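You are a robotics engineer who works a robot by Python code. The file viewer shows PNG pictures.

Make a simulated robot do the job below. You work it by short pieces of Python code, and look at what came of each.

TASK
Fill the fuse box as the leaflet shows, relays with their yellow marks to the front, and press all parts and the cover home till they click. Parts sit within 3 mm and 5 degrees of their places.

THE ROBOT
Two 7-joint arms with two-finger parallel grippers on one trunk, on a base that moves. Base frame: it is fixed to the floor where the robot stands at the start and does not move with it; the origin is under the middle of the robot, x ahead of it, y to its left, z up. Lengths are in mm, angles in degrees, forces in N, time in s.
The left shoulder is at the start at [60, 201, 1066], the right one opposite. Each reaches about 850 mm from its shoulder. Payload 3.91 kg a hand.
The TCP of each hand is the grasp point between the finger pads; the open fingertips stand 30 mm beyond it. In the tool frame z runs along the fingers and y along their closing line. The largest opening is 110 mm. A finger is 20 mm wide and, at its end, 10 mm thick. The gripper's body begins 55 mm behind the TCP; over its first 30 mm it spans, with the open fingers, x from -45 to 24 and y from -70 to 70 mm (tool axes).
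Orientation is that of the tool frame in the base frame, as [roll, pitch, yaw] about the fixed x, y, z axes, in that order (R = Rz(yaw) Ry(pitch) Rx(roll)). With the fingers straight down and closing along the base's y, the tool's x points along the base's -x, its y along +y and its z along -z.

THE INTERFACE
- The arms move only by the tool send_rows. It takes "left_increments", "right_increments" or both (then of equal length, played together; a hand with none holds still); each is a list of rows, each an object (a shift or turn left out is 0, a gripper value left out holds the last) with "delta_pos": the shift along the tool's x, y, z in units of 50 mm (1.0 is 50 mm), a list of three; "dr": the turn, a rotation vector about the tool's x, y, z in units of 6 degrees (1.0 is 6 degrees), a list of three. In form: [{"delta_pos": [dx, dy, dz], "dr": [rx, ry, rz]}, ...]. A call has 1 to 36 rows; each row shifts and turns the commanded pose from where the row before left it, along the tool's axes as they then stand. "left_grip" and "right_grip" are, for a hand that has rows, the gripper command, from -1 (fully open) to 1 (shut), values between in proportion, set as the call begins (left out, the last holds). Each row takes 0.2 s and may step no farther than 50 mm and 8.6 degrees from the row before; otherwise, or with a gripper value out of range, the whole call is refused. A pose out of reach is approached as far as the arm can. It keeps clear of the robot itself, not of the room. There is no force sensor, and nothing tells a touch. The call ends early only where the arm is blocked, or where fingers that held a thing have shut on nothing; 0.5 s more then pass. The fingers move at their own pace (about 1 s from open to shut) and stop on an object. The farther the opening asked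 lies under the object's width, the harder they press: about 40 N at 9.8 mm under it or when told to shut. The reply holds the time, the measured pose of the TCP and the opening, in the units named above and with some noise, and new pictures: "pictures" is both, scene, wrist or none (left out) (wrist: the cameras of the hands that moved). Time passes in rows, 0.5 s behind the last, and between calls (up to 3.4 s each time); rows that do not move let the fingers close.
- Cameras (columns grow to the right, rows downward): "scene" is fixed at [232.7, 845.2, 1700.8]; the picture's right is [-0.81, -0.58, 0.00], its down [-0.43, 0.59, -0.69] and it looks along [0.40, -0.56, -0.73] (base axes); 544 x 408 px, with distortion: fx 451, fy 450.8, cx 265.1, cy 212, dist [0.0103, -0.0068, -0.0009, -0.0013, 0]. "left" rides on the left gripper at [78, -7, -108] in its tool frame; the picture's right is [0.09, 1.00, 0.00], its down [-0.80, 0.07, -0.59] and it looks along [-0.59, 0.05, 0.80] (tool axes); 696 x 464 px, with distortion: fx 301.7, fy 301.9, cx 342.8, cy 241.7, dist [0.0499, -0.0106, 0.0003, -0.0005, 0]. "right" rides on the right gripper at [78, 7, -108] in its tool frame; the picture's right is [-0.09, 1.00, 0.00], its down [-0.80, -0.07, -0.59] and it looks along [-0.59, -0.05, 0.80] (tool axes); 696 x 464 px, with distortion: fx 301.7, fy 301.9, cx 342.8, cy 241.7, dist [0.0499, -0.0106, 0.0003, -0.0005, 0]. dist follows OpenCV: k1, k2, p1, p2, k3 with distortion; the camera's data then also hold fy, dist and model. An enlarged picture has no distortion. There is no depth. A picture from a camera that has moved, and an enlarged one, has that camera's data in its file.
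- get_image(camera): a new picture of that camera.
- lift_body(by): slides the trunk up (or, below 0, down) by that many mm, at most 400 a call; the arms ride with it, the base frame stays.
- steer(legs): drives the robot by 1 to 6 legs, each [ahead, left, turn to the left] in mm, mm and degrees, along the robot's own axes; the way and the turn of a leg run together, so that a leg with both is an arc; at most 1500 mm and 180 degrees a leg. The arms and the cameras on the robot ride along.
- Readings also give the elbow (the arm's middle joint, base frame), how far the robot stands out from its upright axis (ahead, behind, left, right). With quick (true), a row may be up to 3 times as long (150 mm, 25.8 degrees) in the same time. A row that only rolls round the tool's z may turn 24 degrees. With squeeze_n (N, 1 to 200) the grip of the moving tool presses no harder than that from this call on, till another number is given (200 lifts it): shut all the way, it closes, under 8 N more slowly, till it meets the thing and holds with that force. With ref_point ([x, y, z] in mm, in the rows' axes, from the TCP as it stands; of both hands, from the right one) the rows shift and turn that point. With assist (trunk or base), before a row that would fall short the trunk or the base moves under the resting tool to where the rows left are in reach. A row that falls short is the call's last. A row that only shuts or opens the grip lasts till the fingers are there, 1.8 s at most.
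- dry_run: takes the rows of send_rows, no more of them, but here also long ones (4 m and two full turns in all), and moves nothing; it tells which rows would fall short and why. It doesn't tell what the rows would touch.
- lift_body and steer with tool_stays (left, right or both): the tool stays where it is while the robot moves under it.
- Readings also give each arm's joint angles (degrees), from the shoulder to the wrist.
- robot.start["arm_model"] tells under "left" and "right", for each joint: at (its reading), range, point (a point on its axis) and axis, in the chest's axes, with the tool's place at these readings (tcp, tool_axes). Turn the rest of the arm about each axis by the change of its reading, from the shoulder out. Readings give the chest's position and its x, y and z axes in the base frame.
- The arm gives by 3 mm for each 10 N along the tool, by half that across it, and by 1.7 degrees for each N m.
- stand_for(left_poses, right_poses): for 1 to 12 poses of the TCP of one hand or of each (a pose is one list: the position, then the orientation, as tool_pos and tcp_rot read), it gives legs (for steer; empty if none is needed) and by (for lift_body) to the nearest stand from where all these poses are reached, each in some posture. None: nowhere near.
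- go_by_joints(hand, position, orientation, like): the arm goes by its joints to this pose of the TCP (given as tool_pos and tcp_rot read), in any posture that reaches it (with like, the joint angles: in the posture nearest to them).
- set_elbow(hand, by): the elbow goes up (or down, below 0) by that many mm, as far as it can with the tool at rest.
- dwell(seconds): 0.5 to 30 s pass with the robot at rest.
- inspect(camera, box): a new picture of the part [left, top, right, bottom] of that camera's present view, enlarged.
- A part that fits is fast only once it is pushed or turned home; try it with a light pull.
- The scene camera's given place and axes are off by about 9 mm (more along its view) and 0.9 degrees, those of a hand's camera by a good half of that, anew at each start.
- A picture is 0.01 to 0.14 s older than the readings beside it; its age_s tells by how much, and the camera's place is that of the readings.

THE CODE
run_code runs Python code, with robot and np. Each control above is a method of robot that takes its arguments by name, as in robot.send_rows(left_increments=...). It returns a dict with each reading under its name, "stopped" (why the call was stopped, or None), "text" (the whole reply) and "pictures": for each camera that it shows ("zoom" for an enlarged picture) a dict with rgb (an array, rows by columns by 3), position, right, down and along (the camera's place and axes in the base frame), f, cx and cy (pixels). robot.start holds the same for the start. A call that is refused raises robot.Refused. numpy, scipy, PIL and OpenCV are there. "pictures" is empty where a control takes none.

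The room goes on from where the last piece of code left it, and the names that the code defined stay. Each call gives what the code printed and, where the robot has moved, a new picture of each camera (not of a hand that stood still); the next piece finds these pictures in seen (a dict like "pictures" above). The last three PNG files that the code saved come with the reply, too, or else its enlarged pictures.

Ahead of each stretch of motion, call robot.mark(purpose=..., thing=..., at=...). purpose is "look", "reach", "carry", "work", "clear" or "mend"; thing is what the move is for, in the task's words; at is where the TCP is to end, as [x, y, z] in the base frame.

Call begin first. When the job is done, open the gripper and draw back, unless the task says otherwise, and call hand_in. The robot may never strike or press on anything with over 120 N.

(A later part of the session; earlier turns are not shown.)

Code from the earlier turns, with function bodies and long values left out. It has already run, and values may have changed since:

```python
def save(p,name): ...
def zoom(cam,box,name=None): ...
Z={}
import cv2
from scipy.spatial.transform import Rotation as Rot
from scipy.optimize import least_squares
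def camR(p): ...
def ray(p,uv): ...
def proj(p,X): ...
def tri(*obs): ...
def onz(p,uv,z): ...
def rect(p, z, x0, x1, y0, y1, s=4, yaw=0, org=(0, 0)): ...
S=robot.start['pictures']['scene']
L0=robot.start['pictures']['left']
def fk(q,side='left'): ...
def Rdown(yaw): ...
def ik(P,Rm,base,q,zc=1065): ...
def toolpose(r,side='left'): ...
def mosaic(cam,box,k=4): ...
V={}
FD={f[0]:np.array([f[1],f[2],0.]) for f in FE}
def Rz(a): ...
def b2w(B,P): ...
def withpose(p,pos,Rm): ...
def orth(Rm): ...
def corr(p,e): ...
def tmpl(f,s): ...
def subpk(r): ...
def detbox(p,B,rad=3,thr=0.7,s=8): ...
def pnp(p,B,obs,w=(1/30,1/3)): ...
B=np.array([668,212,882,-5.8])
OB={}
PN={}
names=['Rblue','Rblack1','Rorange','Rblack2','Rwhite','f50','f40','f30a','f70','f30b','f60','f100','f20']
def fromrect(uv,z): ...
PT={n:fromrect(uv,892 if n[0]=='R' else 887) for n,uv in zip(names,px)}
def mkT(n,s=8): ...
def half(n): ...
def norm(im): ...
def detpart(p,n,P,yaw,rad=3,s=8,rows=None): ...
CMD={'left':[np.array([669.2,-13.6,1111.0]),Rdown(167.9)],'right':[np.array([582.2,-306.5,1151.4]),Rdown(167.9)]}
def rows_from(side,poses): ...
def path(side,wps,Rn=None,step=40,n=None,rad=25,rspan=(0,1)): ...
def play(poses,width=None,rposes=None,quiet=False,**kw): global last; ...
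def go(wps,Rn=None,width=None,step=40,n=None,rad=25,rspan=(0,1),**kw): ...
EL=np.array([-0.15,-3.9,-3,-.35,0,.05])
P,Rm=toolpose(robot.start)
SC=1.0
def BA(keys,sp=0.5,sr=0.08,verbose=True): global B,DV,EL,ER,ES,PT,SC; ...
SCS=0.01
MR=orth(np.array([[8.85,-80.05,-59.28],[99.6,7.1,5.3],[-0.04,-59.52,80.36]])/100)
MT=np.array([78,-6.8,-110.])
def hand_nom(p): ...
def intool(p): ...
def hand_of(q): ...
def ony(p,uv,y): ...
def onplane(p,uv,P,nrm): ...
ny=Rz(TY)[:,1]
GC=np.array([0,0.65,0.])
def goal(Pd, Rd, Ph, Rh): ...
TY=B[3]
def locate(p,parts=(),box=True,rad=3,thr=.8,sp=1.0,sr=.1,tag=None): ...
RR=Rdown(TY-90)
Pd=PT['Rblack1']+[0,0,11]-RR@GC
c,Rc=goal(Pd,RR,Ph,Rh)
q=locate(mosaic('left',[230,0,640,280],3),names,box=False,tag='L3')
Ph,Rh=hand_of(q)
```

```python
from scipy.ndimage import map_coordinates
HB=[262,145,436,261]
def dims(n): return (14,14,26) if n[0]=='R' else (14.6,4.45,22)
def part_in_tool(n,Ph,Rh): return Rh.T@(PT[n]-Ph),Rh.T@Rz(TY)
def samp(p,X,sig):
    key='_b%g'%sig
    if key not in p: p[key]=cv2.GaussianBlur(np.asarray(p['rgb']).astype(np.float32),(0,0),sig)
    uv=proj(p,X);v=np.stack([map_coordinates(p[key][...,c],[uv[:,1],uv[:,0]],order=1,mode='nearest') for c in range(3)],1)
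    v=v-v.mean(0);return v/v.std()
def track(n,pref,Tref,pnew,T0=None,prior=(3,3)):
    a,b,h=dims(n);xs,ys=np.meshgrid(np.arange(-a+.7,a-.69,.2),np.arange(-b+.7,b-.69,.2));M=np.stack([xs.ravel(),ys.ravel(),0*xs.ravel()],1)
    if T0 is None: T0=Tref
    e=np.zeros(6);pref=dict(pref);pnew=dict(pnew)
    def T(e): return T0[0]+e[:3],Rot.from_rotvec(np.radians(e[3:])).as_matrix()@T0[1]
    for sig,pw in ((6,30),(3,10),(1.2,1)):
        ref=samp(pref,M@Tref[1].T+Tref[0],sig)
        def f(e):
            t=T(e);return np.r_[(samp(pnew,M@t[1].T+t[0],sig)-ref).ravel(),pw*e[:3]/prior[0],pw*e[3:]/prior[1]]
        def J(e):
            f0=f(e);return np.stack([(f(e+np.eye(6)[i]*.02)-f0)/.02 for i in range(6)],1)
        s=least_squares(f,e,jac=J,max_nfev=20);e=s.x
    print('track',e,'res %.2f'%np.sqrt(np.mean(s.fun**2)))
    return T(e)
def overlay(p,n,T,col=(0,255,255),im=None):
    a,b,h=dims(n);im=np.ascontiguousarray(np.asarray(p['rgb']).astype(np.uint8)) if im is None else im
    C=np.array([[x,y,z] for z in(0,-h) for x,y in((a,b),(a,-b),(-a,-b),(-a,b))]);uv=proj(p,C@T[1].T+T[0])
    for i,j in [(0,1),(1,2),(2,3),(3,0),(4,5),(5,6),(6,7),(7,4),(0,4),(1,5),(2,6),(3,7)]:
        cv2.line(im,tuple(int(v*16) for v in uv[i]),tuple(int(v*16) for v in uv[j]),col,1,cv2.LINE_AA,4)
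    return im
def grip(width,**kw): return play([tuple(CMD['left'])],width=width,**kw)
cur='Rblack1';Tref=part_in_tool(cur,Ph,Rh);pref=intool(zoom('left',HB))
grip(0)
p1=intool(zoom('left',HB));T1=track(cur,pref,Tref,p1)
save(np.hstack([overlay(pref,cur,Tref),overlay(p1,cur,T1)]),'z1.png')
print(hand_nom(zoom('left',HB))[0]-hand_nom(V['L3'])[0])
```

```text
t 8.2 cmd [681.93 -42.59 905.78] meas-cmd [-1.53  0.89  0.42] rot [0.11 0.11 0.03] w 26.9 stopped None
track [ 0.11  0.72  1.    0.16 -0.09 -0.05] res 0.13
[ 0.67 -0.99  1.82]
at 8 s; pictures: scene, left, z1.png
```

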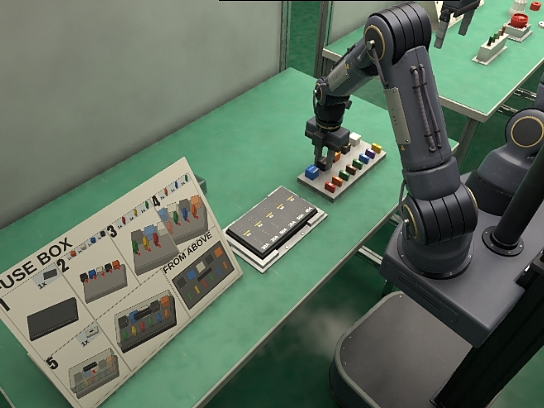

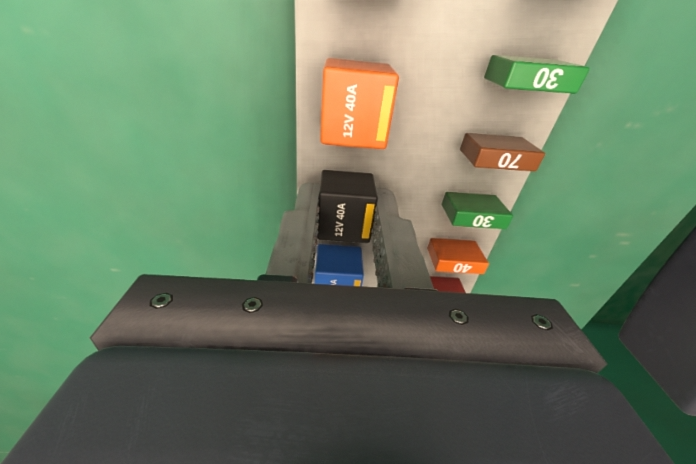

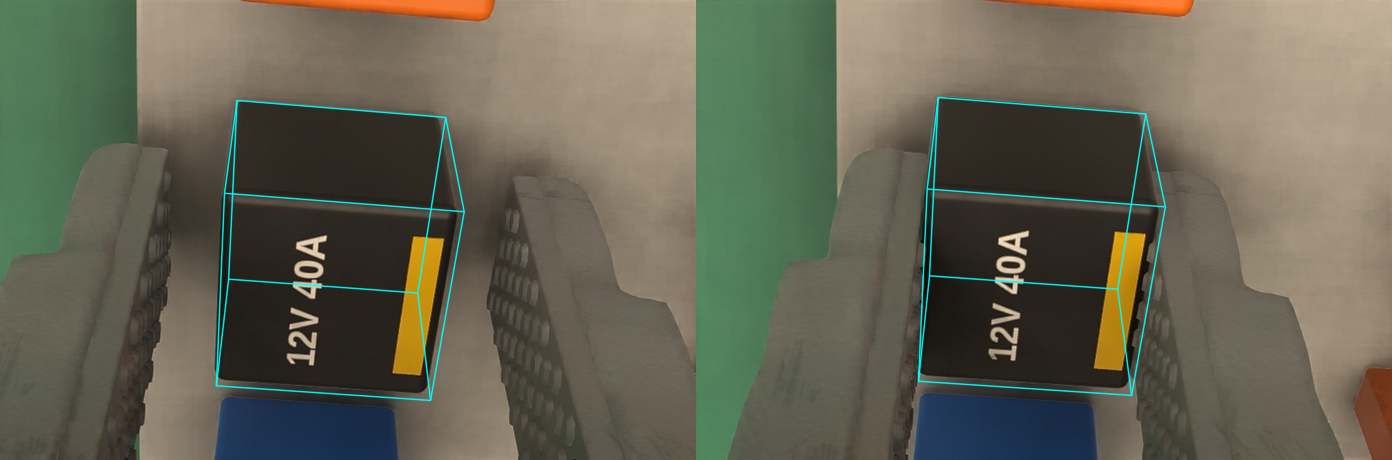

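```python
def slot(k): 
    i=int(k[1])-1
    return b2w(B,np.array([31,80-40*i,0.])*SC if k[0]=='K' else np.array([-24,80-32*i,0.])*SC)[0]
def hand_for(n,T,k,gap):
    # hand pose that puts the part upright with its underside gap mm over place k
    Rd=Rz(B[3])@T[1].T;return slot(k)+[0,0,gap+dims(n)[2]]-Rd@T[0],Rd
OFF=Ph-CMD['left'][0]+[.7,0,1]
Pd,Rd=hand_for(cur,T1,'K1',23);c=Pd-OFF;c0=CMD['left'][0]
print(Pd,c)
robot.mark(purpose='carry',thing='black relay',at=[float(v) for v in Pd-[0,0,23]])
go([[c0[0],c0[1],c[2]+12],c+[0,0,12],c],step=45,rad=30)
q=locate(mosaic('left',[230,0,640,280],3),tag='L4');Ph,Rh=hand_of(q)
p1=intool(zoom('left',HB));T1=track(cur,pref,Tref,p1,T1)
def report(n,k,T,Ph,Rh):
    Rp=Rh@T[1];top=Ph+Rh@T[0];bot=top-Rp[:,2]*dims(n)[2];tip=bot-Rp[:,2]*11.5
    print('vs',k,': underside',(bot-slot(k))@Rz(B[3]),'tips',((tip-slot(k))@Rz(B[3]))[:2],'turn',np.degrees(Rot.from_matrix(Rz(B[3]).T@Rp).as_rotvec()),'true-cmd',Ph-CMD['left'][0])
report(cur,'K1',T1,Ph,Rh);save(q,'z1.png')
ims=[]
for k,n in (('L3','Rorange'),('L2','Rorange'),('L3','f30b')):
    im=rect(PN[k],PT[n][2],-20,20,-20,20,s=12,yaw=TY,org=PT[n][:2]);a,b,_=dims(n)
    cv2.rectangle(im,(int(240-12*b),int(240-12*a)),(int(240+12*b),int(240+12*a)),(0,0,255),1);ims.append(im)
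save(np.hstack(ims),'z2.png')
def sview(P,name=None,w=60):
    u=proj(corr(S,ES),P)[0];return corr(zoom('scene',[int(u[0]-w/2),int(u[1]-w*3/8),int(u[0]+w/2),int(u[1]+w*3/8)],name),ES)
_=sview(slot('K1')+[0,0,20],'z3.png')
```

```text
[710.79 287.81 946.09] [712.36 286.48 944.71]
t 11.5 cmd [712.36 286.48 944.71] meas-cmd [-2.16 -0.18  2.19] rot [0.11 0.11 0.03] w 26.9 stopped None
locate 12 rms px 0.25 dev [ 0.55  1.08  0.7  -0.09 -0.04  0.11]
track [ 0.08 -0.01 -0.12  0.14  0.17 -0.  ] res 0.15
vs K1 : underside [-0.69  0.42 23.51] tips [-0.66  0.41] turn [-0.03 -0.15 -0.  ] true-cmd [-2.29  1.9   1.78]
at 12 s; pictures: scene, left, z1.png, z2.png, z3.png
```

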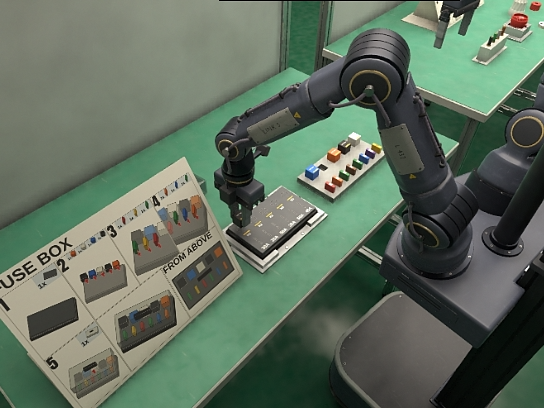

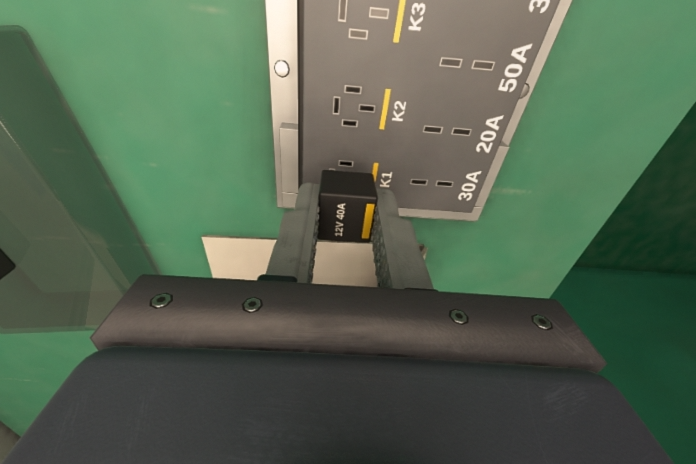

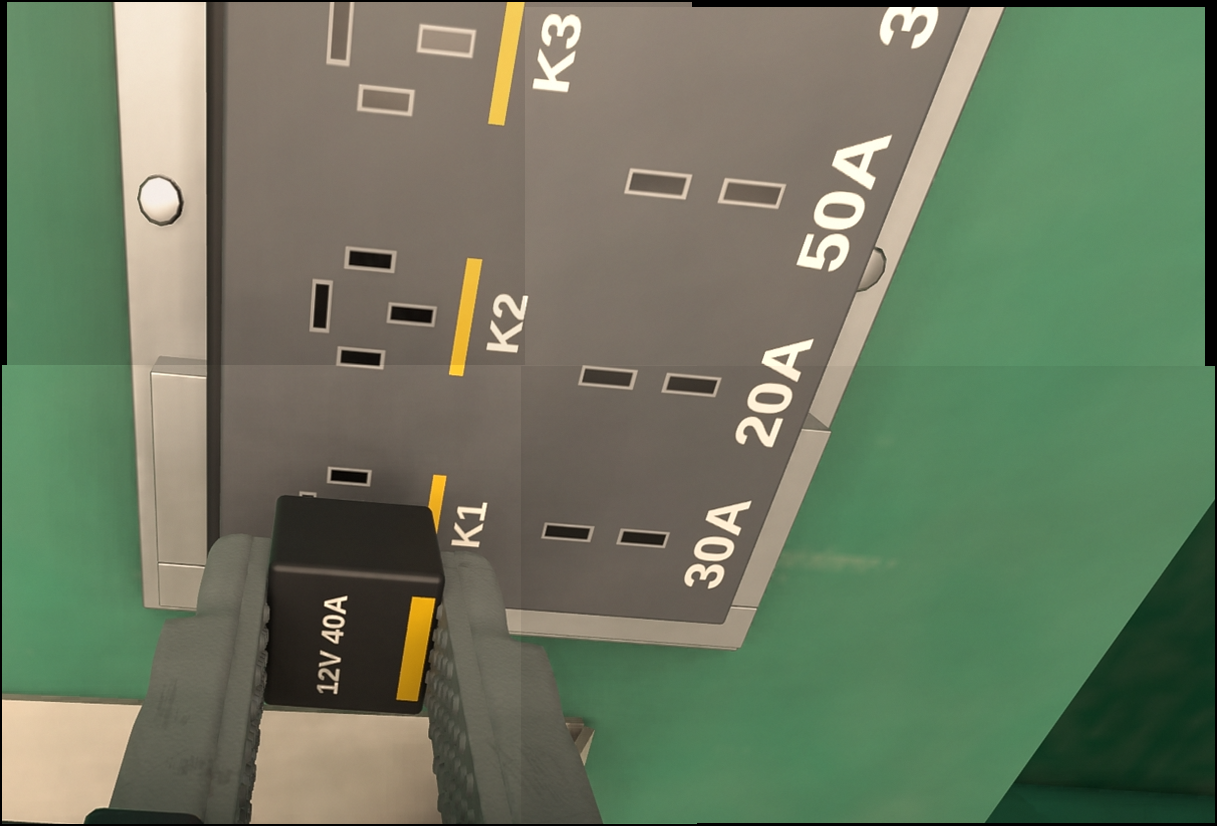

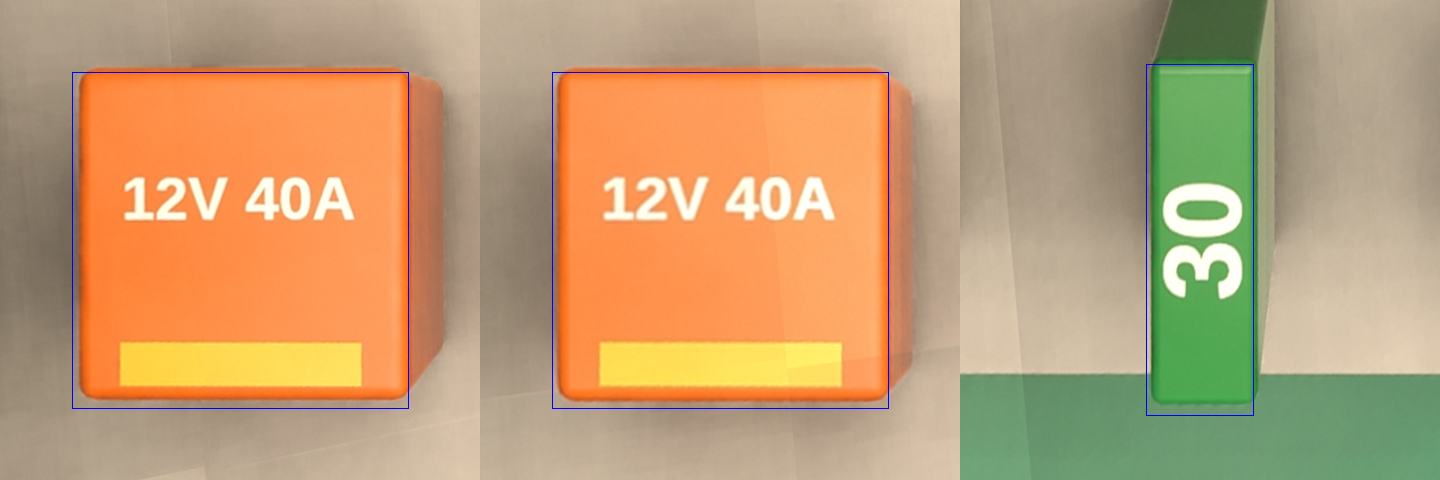

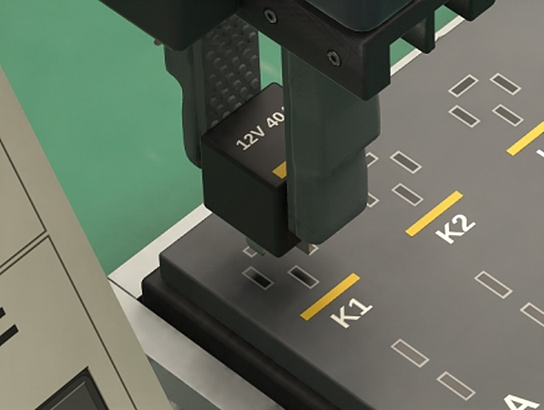

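```python
BA(['L0','L1','L2','L3','L4','R0','S0']);TY=B[3]
def DC(n): return np.array([.45 if n[0]=='R' else .35,0,0])
def geo(n,T): return T[0]+T[1]@DC(n),T[1]
def hand_for(n,T,k,gap):
    T=geo(n,T);Rd=Rz(B[3])@T[1].T;return slot(k)+[0,0,gap+dims(n)[2]]-Rd@T[0],Rd
def report(n,k,T,Ph,Rh):
    T=geo(n,T);Rp=Rh@T[1];top=Ph+Rh@T[0];bot=top-Rp[:,2]*dims(n)[2];tip=bot-Rp[:,2]*11.5
    print('vs',k,': underside',(bot-slot(k))@Rz(B[3]),'tips',((tip-slot(k))@Rz(B[3]))[:2],'turn',np.degrees(Rot.from_matrix(Rz(B[3]).T@Rp).as_rotvec()),'true-cmd',Ph-CMD['left'][0]);return top,Rp
Tref=part_in_tool(cur,*hand_of(PN['L3']));pref=intool(pref);p1=intool(p1);T1=track(cur,pref,Tref,p1)
Ph,Rh=hand_of(PN['L4']);W=report(cur,'K1',T1,Ph,Rh);print(geo(cur,T1)[0])
print([onz(intool(Z[k]),uv,30)[:2] for k,uv in [('fingL110',(462,75)),('fingR110',(262,86)),('fing44',(168,70)),('fing44',(511,98)),('fingL110',(488,267)),('fingR110',(201,267))]])
sv=sview(slot('K1')+[0,0,20],w=40);im=overlay(sv,cur,W)
for a,b in [((-3.15,8.4),(3.15,8.4)),((-11.55,0),(-5.25,0))]:
    uv=proj(sv,np.array([[*a,-26-11.5],[*b,-26-11.5]])@W[1].T+W[0]);cv2.line(im,tuple(uv[0].round().astype(int).tolist()),tuple(uv[1].round().astype(int).tolist()),(255,0,0),1)
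save(np.hstack([sv['rgb'],im]),'z1.png')
Z['cover_L4']=mosaic('left',[0,10,200,345],2)
_=sview(PT['Rblack1']-[0,0,26],'z2.png')
```

```text
B [670.85 210.65 886.7   -5.97] +- [0.51 0.5  2.25 0.1 ] scale 0.9984 +- 0.0017
EL [-0.55  0.54 -4.97 -0.39 -0.16  0.26] +- [0.46 1.36 1.78 0.07 0.09 0.09]
ES [-4.45 -6.18 16.89  0.51  0.05 -0.82] ER [0.54 3.01 6.21 0.06 0.03 0.2 ]
L0 15 0.07 [ 0.19  0.06  0.7   0.04  0.08 -0.1 ]
L1 50 0.16 [-0.09  0.05 -0.41  0.02  0.03 -0.03]
L2 7 0.11 [-0.02 -0.2   0.66  0.01 -0.01 -0.01]
L3 5 0.09 [-0.07 -0.28 -0.55  0.02 -0.    0.02]
L4 12 0.24 [ 0.15  0.44  0.08 -0.07 -0.04  0.06]
R0 21 0.18 [0.14 0.75 1.55 0.04 0.02 0.13]
S0 50 0.11 None
track [ 0.2   0.7   0.86  0.33  0.1  -0.06] res 0.16
vs K1 : underside [-0.2   0.27 23.54] tips [-0.15  0.27] turn [-0.01 -0.22 -0.01] true-cmd [-1.89  0.98  1.87]
[ 0.38  0.71 10.34]
[array([  9.02, -55.35]), array([ 8.73, 57.33]), array([  9.02, -21.92]), array([ 8.72, 23.67]), array([-10.17, -55.31]), array([-10.74,  57.33])]
at 12 s; pictures: z1.png, z2.png
```

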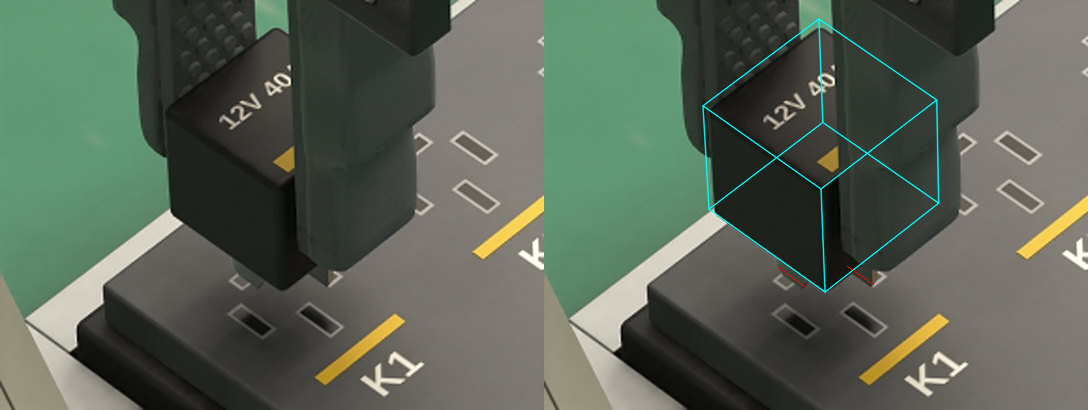

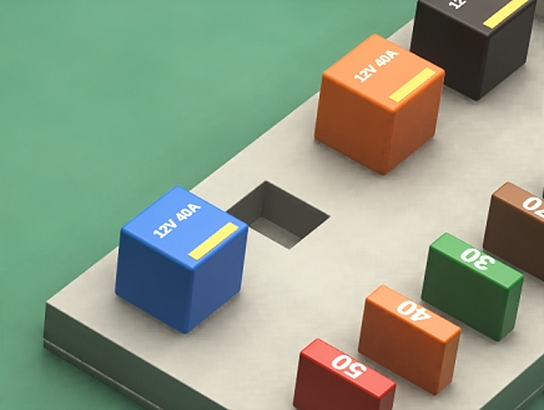

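```python
def look(k,tag=None,show=True,box=[230,0,640,280]):
    global Ph,Rh,T1,W,p1,q
    q=locate(mosaic('left',box,3),names_left(),tag=tag);Ph,Rh=hand_of(q)
    p1=intool(zoom('left',HB));T1=track(cur,pref,Tref,p1,T1);W=report(cur,k,T1,Ph,Rh);print('in hand',geo(cur,T1)[0])
    if show:
        sv=sview(slot(k)+[0,0,15],w=44);a=overlay(sv,cur,W);b=overlay(p1,cur,geo(cur,T1))
        save(np.hstack([sv['rgb'][:400],a[:400],b[30:430,150:550]]),'z1.png')
USED=['Rblack1']
def names_left(): return [n for n in names if n not in USED]
Pd,Rd=hand_for(cur,T1,'K1',0);c,Rc=goal(Pd,Rd,Ph,Rh)
robot.mark(purpose='work',thing='black relay',at=[float(v) for v in Pd])
go([c+[0,0,18],c],Rc,step=6,rad=3,rspan=(0,.3))
look('K1')
```

```text
t 13.2 cmd [712.66 286.16 921.16] meas-cmd [-2.36 -0.26  4.64] rot [ 0.17 -0.12  0.12] w 26.9 stopped None
locate 11 rms px 0.31 dev [ 0.81 -0.09 -1.45 -0.04 -0.02  0.07]
track [ 0.03 -0.   -0.04  0.05  0.2  -0.02] res 0.18
vs K1 : underside [ 0.21 -0.19  3.18] tips [ 0.3  -0.21] turn [-0.13 -0.42 -0.01] true-cmd [-1.95  0.88  5.02]
in hand [ 0.41  0.71 10.3 ]
at 13 s; pictures: scene, left, z1.png
```

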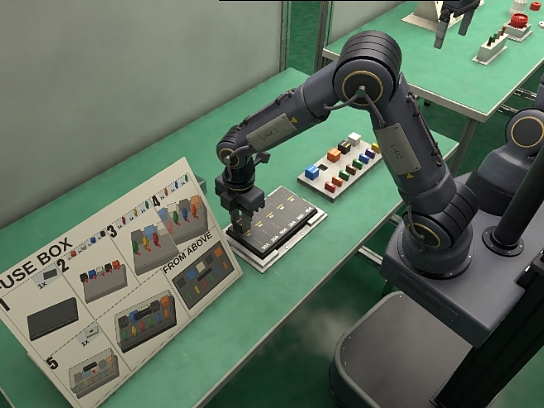

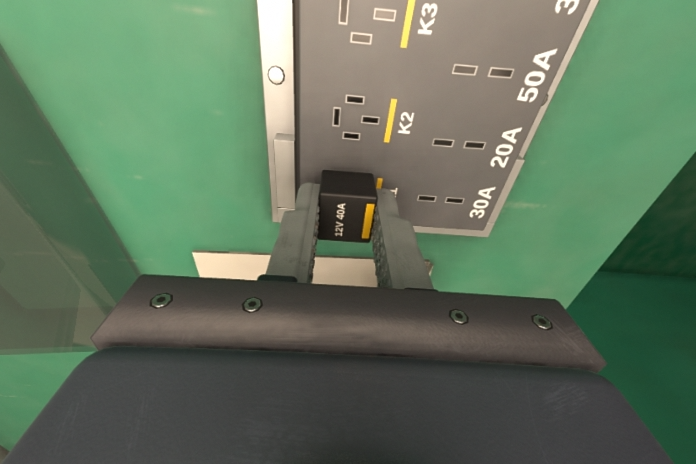

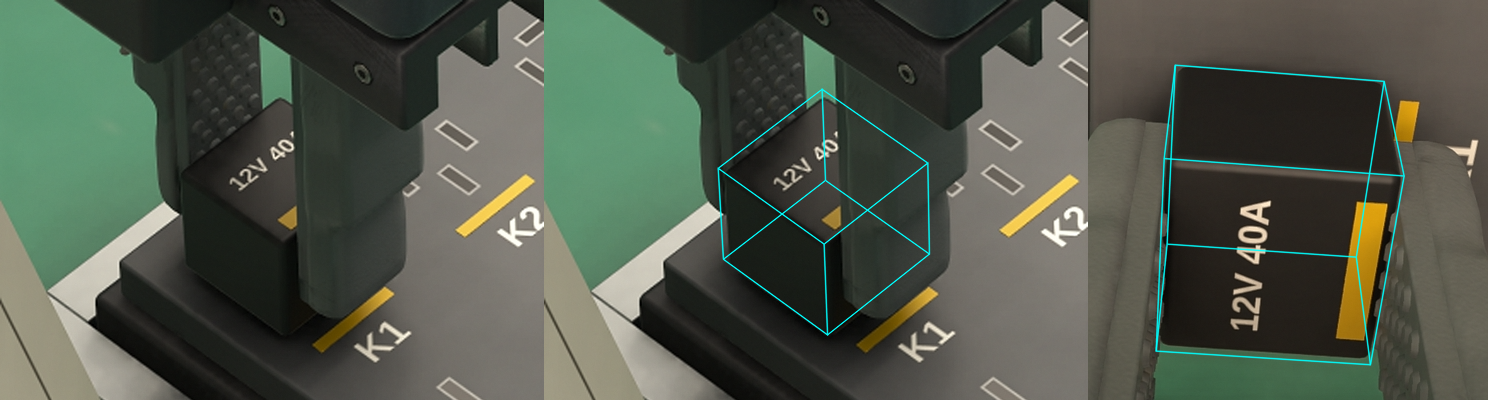

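```python
go([CMD['left'][0]-[0,0,7]],n=3)
look('K1')
```

```text
t 14.0 cmd [712.66 286.16 914.16] meas-cmd [-2.96 -0.26 10.64] rot [ 0.16 -0.22  0.12] w 26.9 stopped None
locate 11 rms px 0.34 dev [-1.02 -0.04  0.38 -0.04 -0.05 -0.06]
track [-0.    0.    0.   -0.01 -0.02 -0.  ] res 0.17
vs K1 : underside [ 0.22 -0.16  0.89] tips [ 0.27 -0.19] turn [-0.17 -0.29  0.  ] true-cmd [-1.86  0.92  9.73]
in hand [ 0.41  0.71 10.3 ]
at 14 s; pictures: scene, z1.png
```

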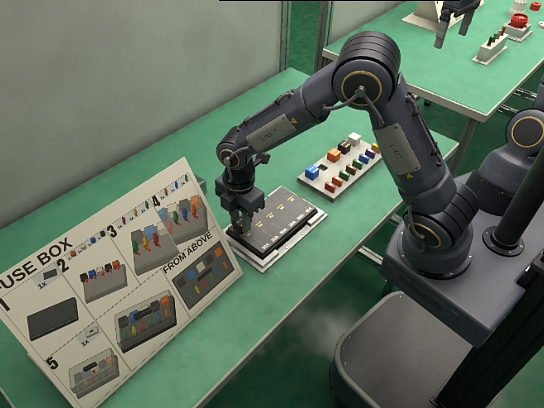

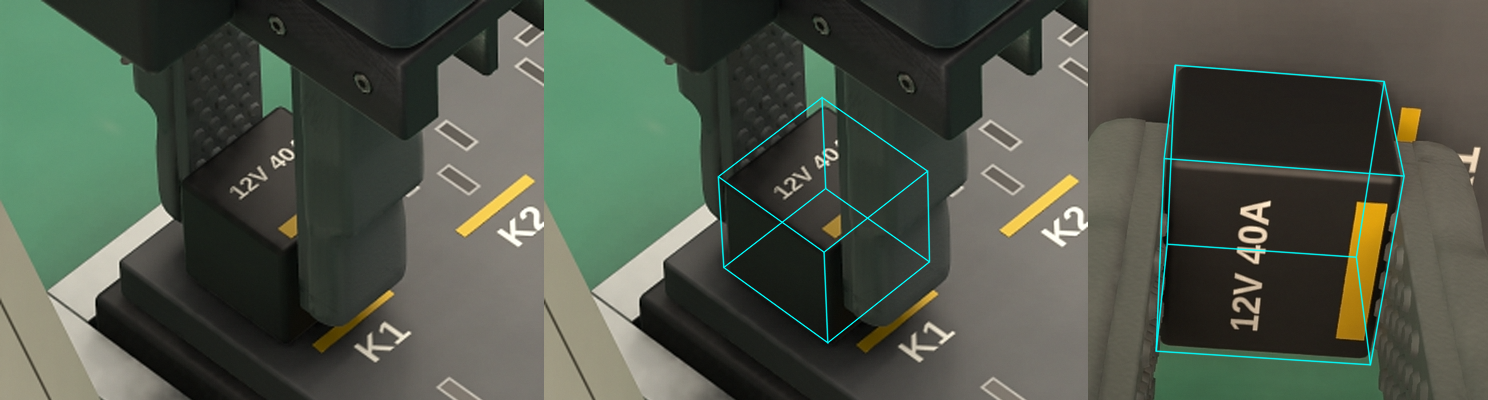

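```python
go([CMD['left'][0]-[0,0,4]],n=2)
look('K1')
```

```text
t 14.6 cmd [712.66 286.16 910.16] meas-cmd [-2.86 -0.16 14.64] rot [ 0.16 -0.22  0.02] w 26.9 stopped None
locate 11 rms px 0.34 dev [-0.99 -0.09  0.44 -0.04 -0.05 -0.05]
track [ 0.   -0.   -0.02 -0.08  0.   -0.02] res 0.17
vs K1 : underside [ 0.21 -0.15  0.87] tips [ 0.25 -0.19] turn [-0.2  -0.22  0.  ] true-cmd [-1.84  0.95 13.7 ]
in hand [ 0.41  0.71 10.29]
at 15 s; pictures: scene, z1.png
```

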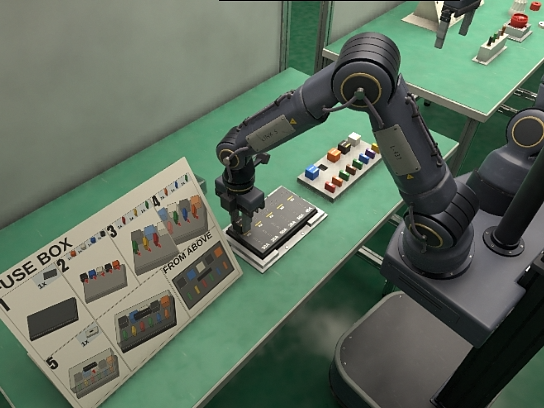

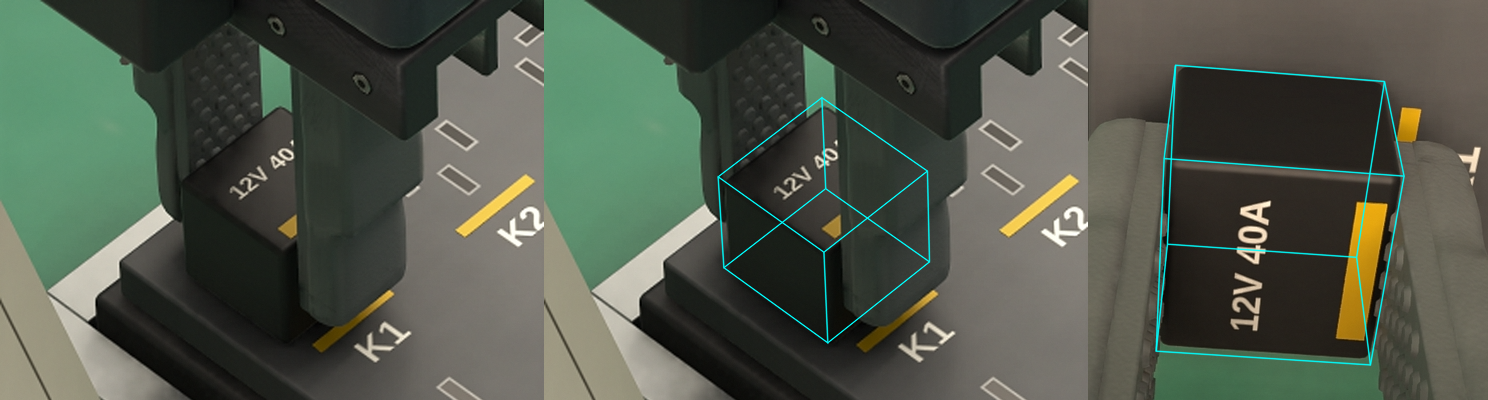

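```python
go([CMD['left'][0]+[0,0,14]],n=3)
look('K1')
```

```text
t 15.5 cmd [712.66 286.16 924.16] meas-cmd [-2.96 -0.16  0.64] rot [ 0.08 -0.11  0.02] w 26.9 stopped None
locate 11 rms px 0.35 dev [-1.03 -0.1   0.47 -0.04 -0.06 -0.04]
track [ 0.02 -0.02 -0.03  0.03  0.02 -0.  ] res 0.17
vs K1 : underside [ 0.23 -0.17  0.92] tips [ 0.28 -0.23] turn [-0.26 -0.23 -0.01] true-cmd [-1.83  0.98 -0.29]
in hand [ 0.43  0.7  10.25]
at 16 s; pictures: scene, z1.png
```

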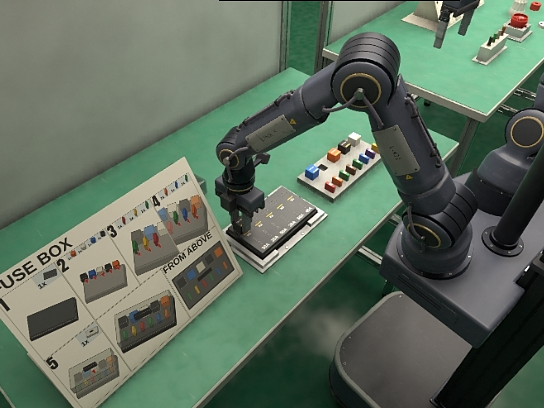

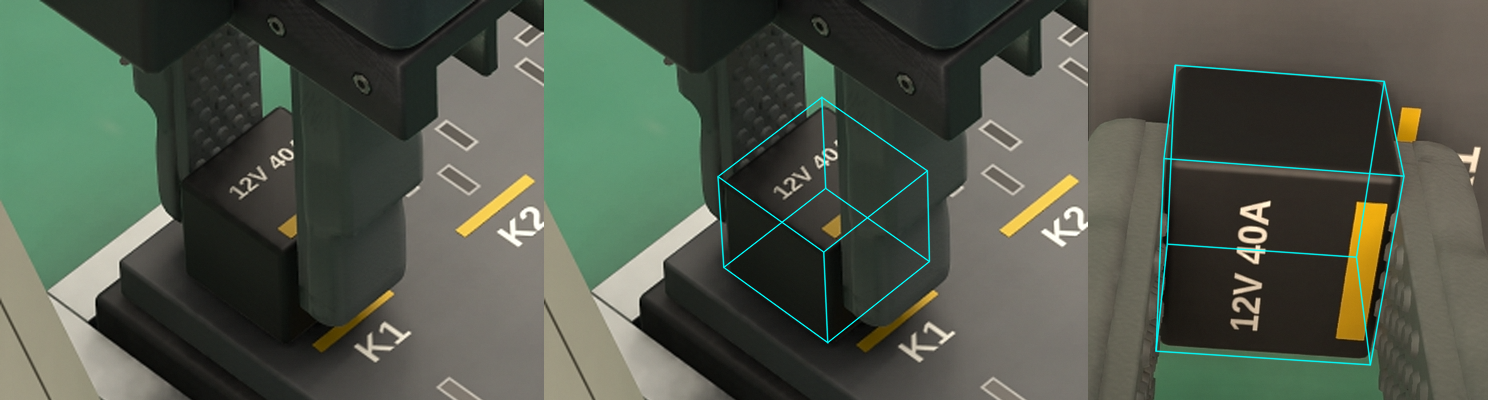

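```python
OFFT=hand_of(PN['L3'])[0]-np.array([681.93,-42.59,905.78]);print(OFFT)
OFFB=np.array([-1.9,0.95,1.87])
GC=np.array([-0.3,0.75,0.]);RR=Rdown(TY-90);RCOR=CMD['left'][1]@Rh.T
LABEL=dict(Rblue='blue relay',Rblack1='black relay',Rblack2='second black relay',Rorange='orange relay',Rwhite='white relay',f50='red 50 A fuse',f40='orange 40 A fuse',f30a='green 30 A fuse',f30b='second green 30 A fuse',f60='blue 60 A fuse',f20='yellow 20 A fuse')
def fl(P): return [round(float(v),1) for v in P]
def release(width):
    robot.mark(purpose='clear',thing=LABEL[cur],at=fl(Ph));grip(width)
def check_grasp():
    global Ph,Rh,Tref,pref,q
    q=locate(mosaic('left',LB,3),names_left(),box=False,tag='G_'+cur);Ph,Rh=hand_of(q)
    Tref=part_in_tool(cur,Ph,Rh);pref=intool(zoom('left',HB))
    print(list(OB['G_'+cur]),'part in tool',geo(cur,Tref)[0],'hand',Rot.from_matrix(Rh).as_euler('xyz',degrees=True),'true-cmd',Ph-CMD['left'][0])
    save(overlay(pref,cur,geo(cur,Tref)),'z1.png')
def reach(n,Rg,dz=11,zs=958):
    global cur
    cur=n;Pd=PT[n]+Rz(TY)@DC(n)+[0,0,dz]-Rg@GC;c=Pd-OFFT;c0=CMD['left'][0]
    robot.mark(purpose='reach',thing=LABEL[n],at=fl(Pd))
    go([[c0[0],c0[1],zs],[c[0],c[1],zs-8],c],RCOR@Rg,step=42,rad=20)
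    check_grasp()
LB=[230,0,640,280]
release(44)
reach('Rblue',RR)
```

```text
[-2.27  1.6   0.44]
t 16.3 cmd [712.66 286.16 924.16] meas-cmd [-1.26  0.94  0.84] rot [ 0.09 -0.01  0.12] w 43.9 stopped None
t 19.6 cmd [687.81   6.34 907.32] meas-cmd [-1.41  0.36  2.48] rot [0.17 0.14 0.24] w 43.9 stopped None
locate 5 rms px 0.14 dev [-0.2   1.43  1.15 -0.03 -0.03 -0.07]
['Rblue', 'f50', 'f40', 'f30a', 'f70'] part in tool [-0.09  2.21 12.32] hand [179.73   0.01 -95.69] true-cmd [-0.74  1.65  1.75]
at 20 s; pictures: scene, left, z1.png
```

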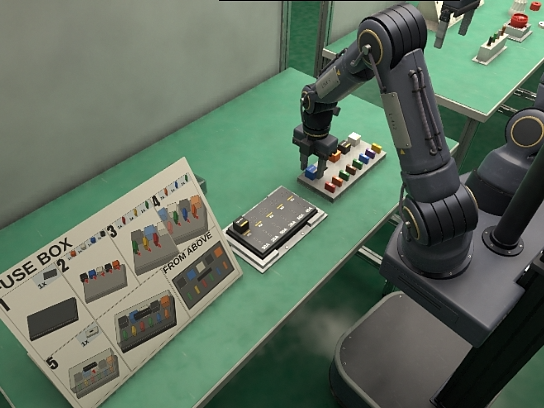

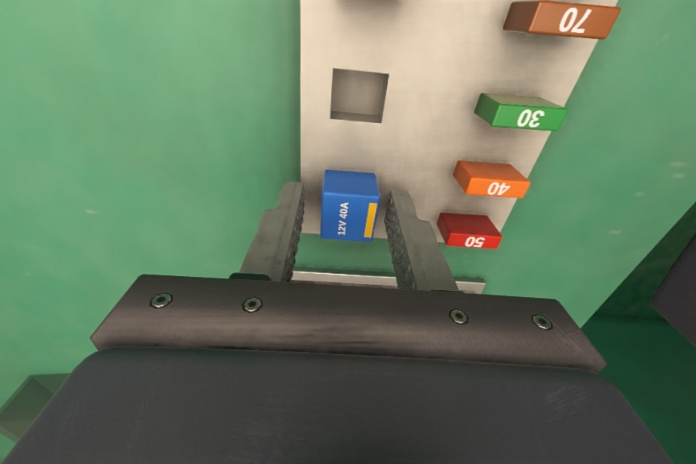

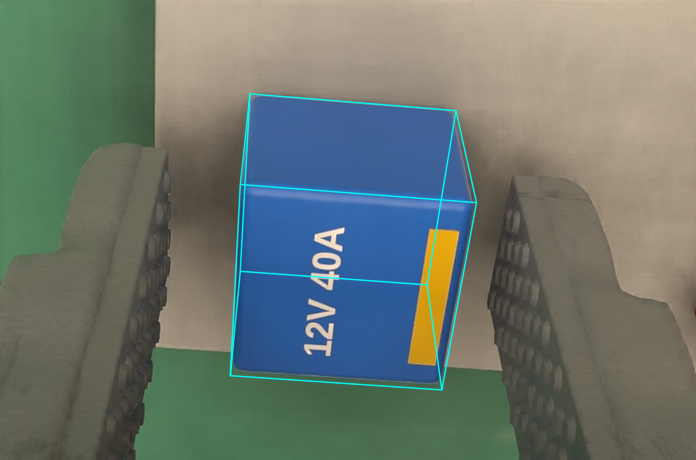

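```python
def take(Rg,dz=11,**kw):
    global T1,p1,RCOR,OFFT
    RCOR=CMD['left'][1]@Rh.T;OFFT=.5*OFFT+.5*(Ph-CMD['left'][0])
    Pd=PT[cur]+Rz(TY)@DC(cur)+[0,0,dz]-Rg@GC;c,Rc=goal(Pd,Rg,Ph,Rh)
    r=play([(c,Rc)]*3,width=0,**kw)
    p1=intool(zoom('left',HB));T1=track(cur,pref,Tref,p1,(np.r_[GC[:2],dz]-Tref[1]@DC(cur),Rg.T@Rz(TY)));print('in hand',geo(cur,T1)[0])
    w=2*dims(cur)[1];assert w-3.5<r['left_width']<w+1,r['left_width']
    USED.append(cur)
def carry(k,gap=17,zs=966):
    Pd,Rd=hand_for(cur,T1,k,gap);c=Pd-OFFB;c0=CMD['left'][0]
    robot.mark(purpose='carry',thing=LABEL[cur],at=fl(Pd-[0,0,gap-1]))
    go([[c0[0],c0[1],zs-8],[c[0],c[1],zs],c],RCOR@Rd,step=42,rad=22,rspan=(.2,.8))
    look(k,tag='P_'+cur)
take(RR);carry('K2',zs=958)
```

```text
t 20.7 cmd [686.28   6.28 906.01] meas-cmd [0.22 1.72 3.19] rot [0.11 0.42 0.32] w 26.7 stopped None
track [-0.12  0.01 -0.34  0.12 -0.31  0.02] res 0.20
in hand [-0.43  0.76 10.66]
t 23.0 cmd [708.44 245.75 938.49] meas-cmd [0.26 2.65 1.41] rot [0.2  0.19 0.1 ] w 26.7 stopped None
locate 13 rms px 0.27 dev [-0.02 -0.12 -0.24 -0.03 -0.05  0.09]
track [ 0.12 -0.02 -0.15  0.49  0.62  0.06] res 0.24
vs K2 : underside [ 2.08  1.79 15.27] tips [2.17 1.67] turn [-0.58 -0.45 -0.37] true-cmd [ 0.18  2.91 -0.01]
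in hand [-0.3   0.75 10.51]
at 23 s; pictures: scene, left, z1.png
```

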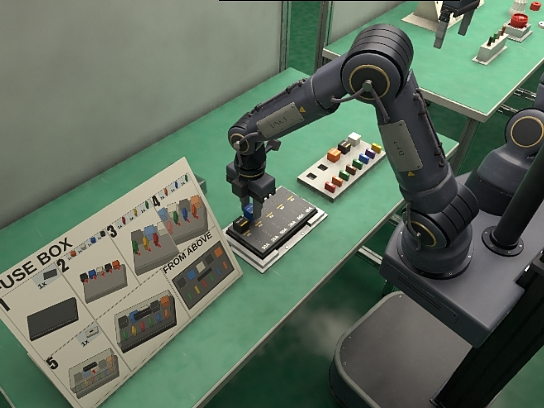

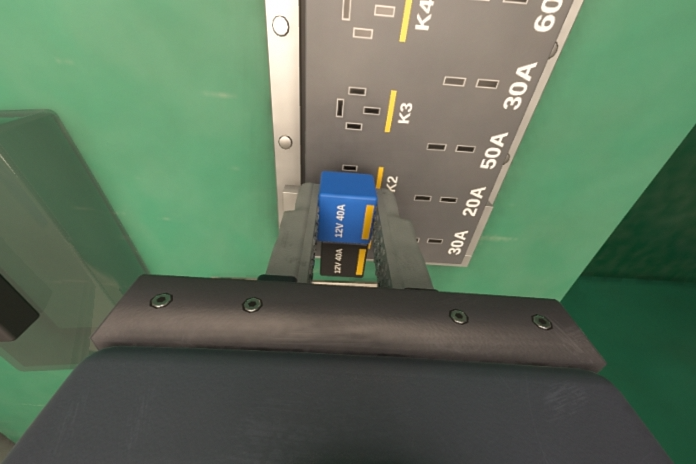

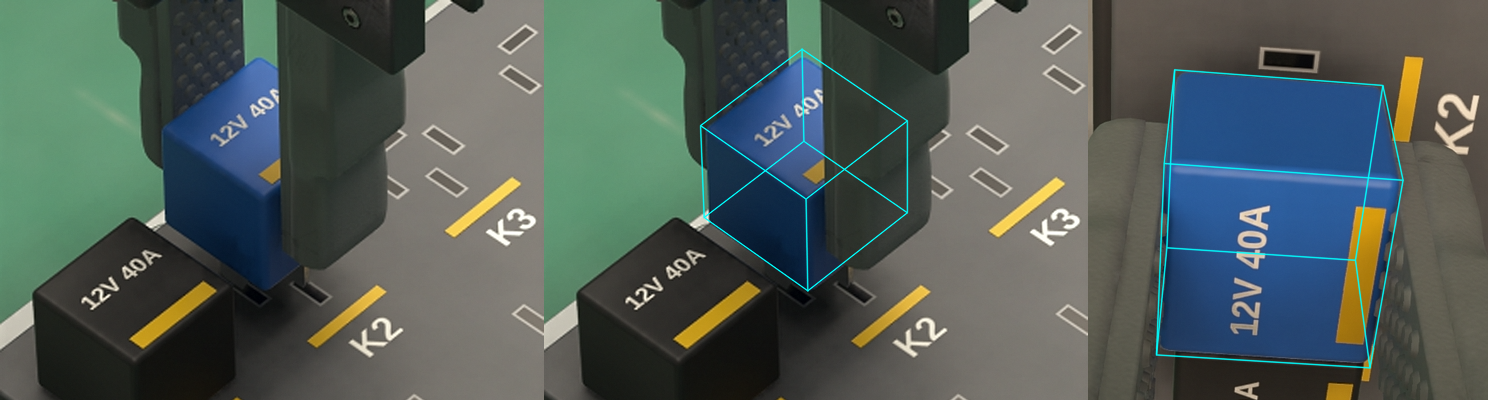

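```python
def track(n,pref,Tref,pnew,T0=None,prior=(3,3),quiet=False):
    a,b,h=dims(n);ma,mb=(1.3,1.8) if n[0]=='R' else (2,.7)
    xs,ys=np.meshgrid(np.arange(-a+ma,a-ma+.01,.15),np.arange(-b+mb,b-mb+.01,.15));M=np.stack([xs.ravel(),ys.ravel(),0*xs.ravel()],1)
    if T0 is None: T0=Tref
    e=np.zeros(6);pref=dict(pref);pnew=dict(pnew)
    def T(e): return T0[0]+e[:3],Rot.from_rotvec(np.radians(e[3:])).as_matrix()@T0[1]
    def hp(v,s):
        v=v.reshape(xs.shape+(3,));v=v-cv2.GaussianBlur(v,(0,0),s);v=v/np.sqrt(cv2.GaussianBlur((v**2).mean(2),(0,0),12)+.3*(v**2).mean())[...,None];return v.ravel()
    for sig,pw,s_ in ((6,30,25),(3,10,12),(1.2,1,4)):
        ref=hp(samp(pref,M@Tref[1].T+Tref[0],sig),s_)
        def f(e):
            t=T(e);return np.r_[hp(samp(pnew,M@t[1].T+t[0],sig),s_)-ref,pw*e[:3]/prior[0],pw*e[3:]/prior[1]]
        def J(e):
            f0=f(e);return np.stack([(f(e+np.eye(6)[i]*.02)-f0)/.02 for i in range(6)],1)
        s=least_squares(f,e,jac=J,max_nfev=20,loss='soft_l1',f_scale=.3);e=s.x
    if not quiet: print('track',e,'res %.2f'%np.sqrt(np.mean(s.fun**2)))
    return T(e)
T1=track(cur,pref,Tref,p1,T1);report(cur,'K2',T1,Ph,Rh)
Pd,Rd=hand_for(cur,T1,'K2',14);c,Rc=goal(Pd,Rd,Ph,Rh)
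go([c],Rc,n=1);look('K2')
```

```text
track [ 0.12 -0.02 -0.22 -0.39 -0.5  -0.04] res 0.07
vs K2 : underside [ 1.93  1.9  15.49] tips [1.94 1.88] turn [-0.08 -0.06 -0.33] true-cmd [ 0.18  2.91 -0.01]
t 23.7 cmd [706.36 244.01 937.  ] meas-cmd [-0.56  1.39  0.7 ] rot [ 0.11  0.13 -0.23] w 26.7 stopped None
locate 12 rms px 0.28 dev [ 0.07  0.52 -0.64 -0.07 -0.04  0.05]
track [ 0.   -0.    0.   -0.02  0.   -0.  ] res 0.07
vs K2 : underside [-0.73 -0.54 14.47] tips [-0.71 -0.56] turn [-0.09 -0.07 -0.27] true-cmd [-0.65  2.51  0.46]
in hand [-0.18  0.73 10.3 ]
at 24 s; pictures: scene, z1.png
```

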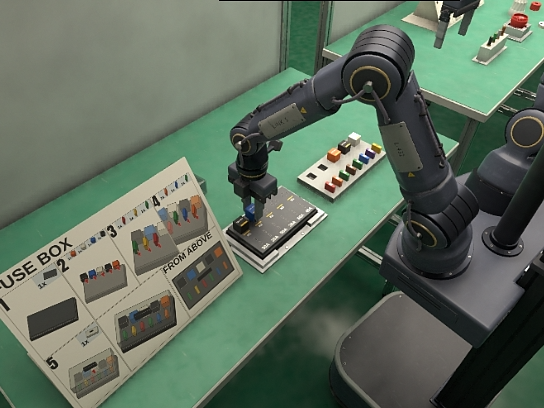

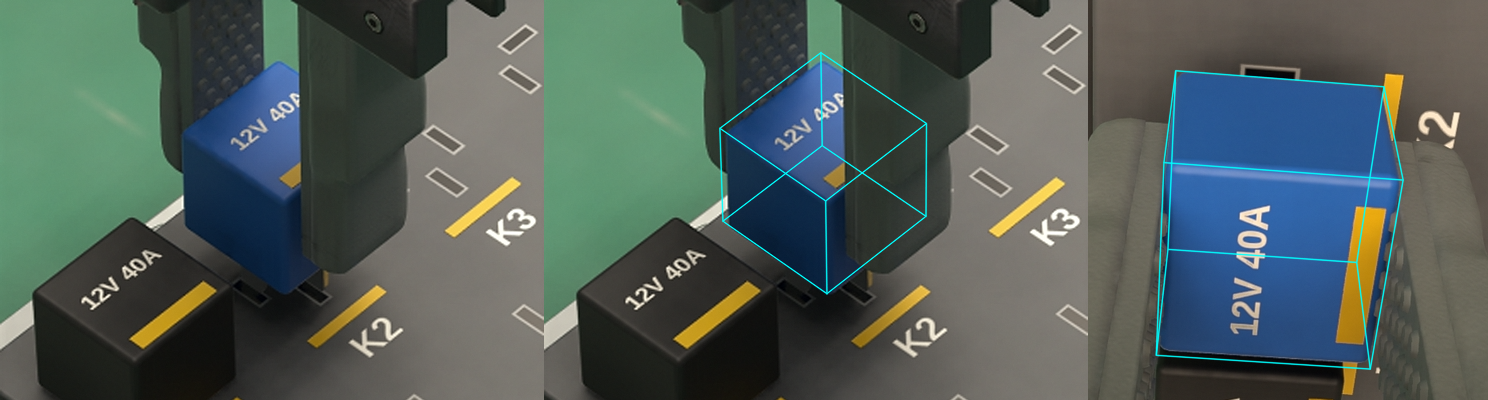

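```python
SEAT=dict(R=0.9,f=0.9);BIAS=dict(R=np.array([.15,-.12,0]),f=np.zeros(3))
def gap_now(k): return (W[0]-W[1][:,2]*dims(cur)[2]-slot(k))[2]
def enter(k,gain=.8,gap=5):
    global ZFREE,OFFB
    g=gap_now(k);OFFB=.5*OFFB+.5*(Ph-CMD['left'][0]);ZFREE=(Ph-CMD['left'][0])[2]
    Pd,Rd=hand_for(cur,T1,k,gap);Pd=Pd+Rz(TY)@BIAS[cur[0]];c,Rc=goal(Pd,Rd,Ph,Rh);c0=CMD['left'][0];c[:2]=c0[:2]+gain*(c[:2]-c0[:2])
    robot.mark(purpose='work',thing=LABEL[cur],at=fl(Pd-[0,0,gap-SEAT[cur[0]]]))
    z1=c0[2]-max(0,g-15)*.6;zs=np.r_[z1,np.linspace(z1-1.5,c[2],4)]
    play([(np.r_[c[:2],z],Rc) for z in zs]);look(k)
    assert gap_now(k)<gap+2.5,'not entered'
def press(k,depth=10,pull=2.2):
    c0,Rc=CMD['left'];zn=Ph[2]-(gap_now(k)-SEAT[cur[0]])-ZFREE
    zs=[c0[2]+(zn-depth-c0[2])*u for u in(.35,.7,1,1)]
    play([(np.r_[c0[:2],z],Rc) for z in zs])
    play([(np.r_[c0[:2],z],Rc) for z in (zn-3,zn+pull)]);look(k)
    print('pull N about',(ZFREE-(Ph-CMD['left'][0])[2])/.3)
enter('K2');press('K2')
```

```text
t 24.8 cmd [707.12 244.23 927.53] meas-cmd [-0.32  1.67  3.97] rot [-0.   -0.03  0.09] w 26.7 stopped None
locate 12 rms px 0.29 dev [-0.07  1.07  0.02 -0.09 -0.08  0.07]
track [ 0.   -0.   -0.01  0.01  0.    0.  ] res 0.07
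vs K2 : underside [ 0.04 -0.13  8.06] tips [ 0.08 -0.15] turn [-0.09 -0.16  0.25] true-cmd [-0.65  2.63  3.52]
in hand [-0.18  0.72 10.29]
Traceback (most recent call last):
  File "code28", line 18, in <module>
    enter('K2');press('K2')
    ~~~~~^^^^^^
  File "code28", line 11, in enter
    assert gap_now(k)<gap+2.5,'not entered'
           ^^^^^^^^^^^^^^^^^^
AssertionError: not entered
at 25 s; pictures: scene, left, z1.png
```

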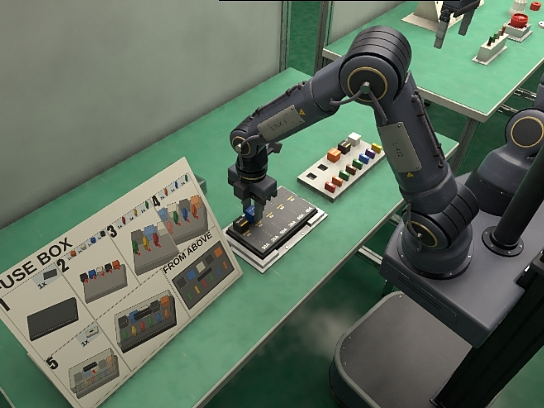

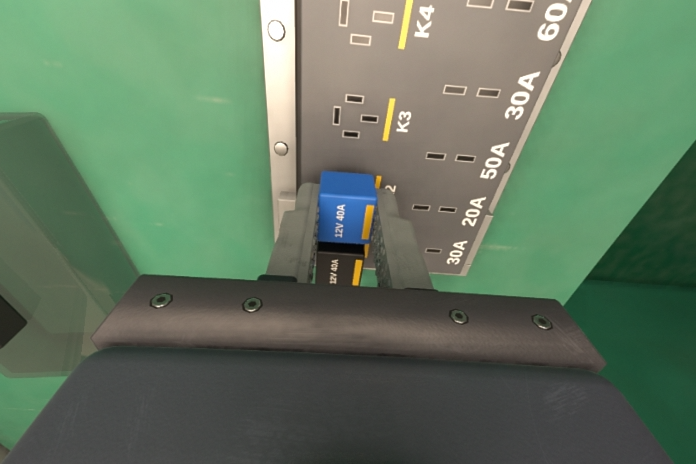

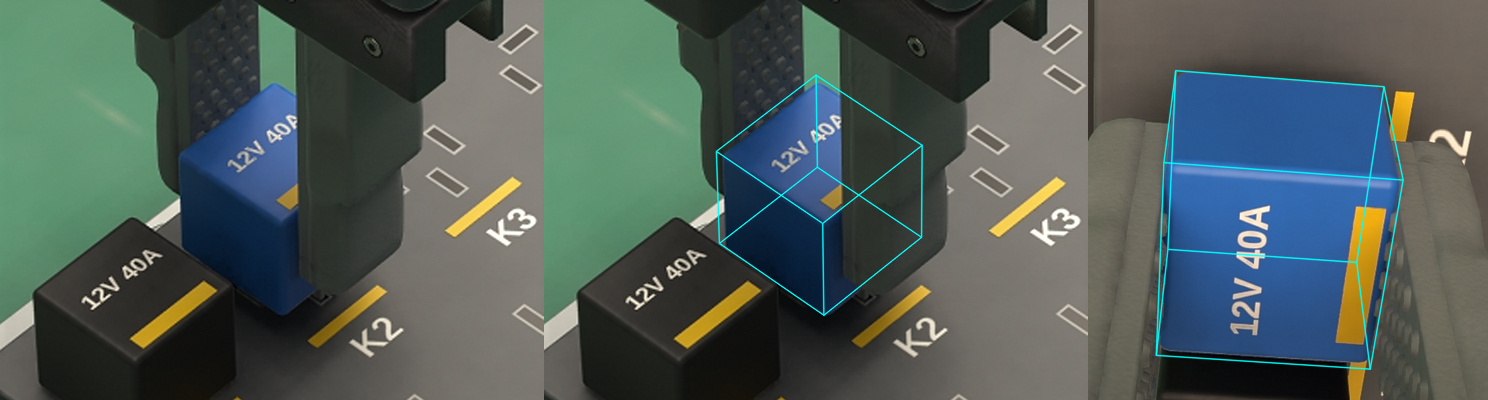

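```python
def enter(k,gain=.8,gap=5):
    global ZFREE,OFFB
    g=gap_now(k);OFFB=.5*OFFB+.5*(Ph-CMD['left'][0]);ZFREE=(Ph-CMD['left'][0])[2]
    Pd,Rd=hand_for(cur,T1,k,gap);Pd=Pd+Rz(TY)@BIAS[cur[0]];c,Rc=goal(Pd,Rd,Ph,Rh);c0=CMD['left'][0];c[:2]=c0[:2]+gain*(c[:2]-c0[:2])
    robot.mark(purpose='work',thing=LABEL[cur],at=fl(Pd-[0,0,gap-SEAT[cur[0]]]))
    z1=c0[2]-max(0,g-15)*.6;zs=np.r_[z1,np.linspace(z1-1.5,c[2],4)]
    play([(np.r_[c[:2],z],Rc) for z in zs]);look(k)
    assert gap_now(k)<10,'not entered'
press('K2')
```

```text
t 25.7 cmd [707.12 244.23 913.43] meas-cmd [-1.62  2.17 11.07] rot [ 0.1  -0.04  0.09] w 26.7 stopped None
t 26.6 cmd [707.12 244.23 925.63] meas-cmd [-1.82  1.97 -1.03] rot [ 0.1  -0.04  0.09] w 26.7 stopped None
locate 12 rms px 0.32 dev [-0.95 -0.26 -0.25 -0.01  0.01  0.24]
track [-0.   -0.01 -0.06 -0.04  0.01  0.  ] res 0.07
vs K2 : underside [ 0.19 -0.28  1.87] tips [ 0.19 -0.27] turn [ 0.04 -0.    0.15] true-cmd [-0.45  2.37 -0.84]
in hand [-0.18  0.72 10.23]
pull N about 4.320181009473269
at 27 s; pictures: scene, left, z1.png
```

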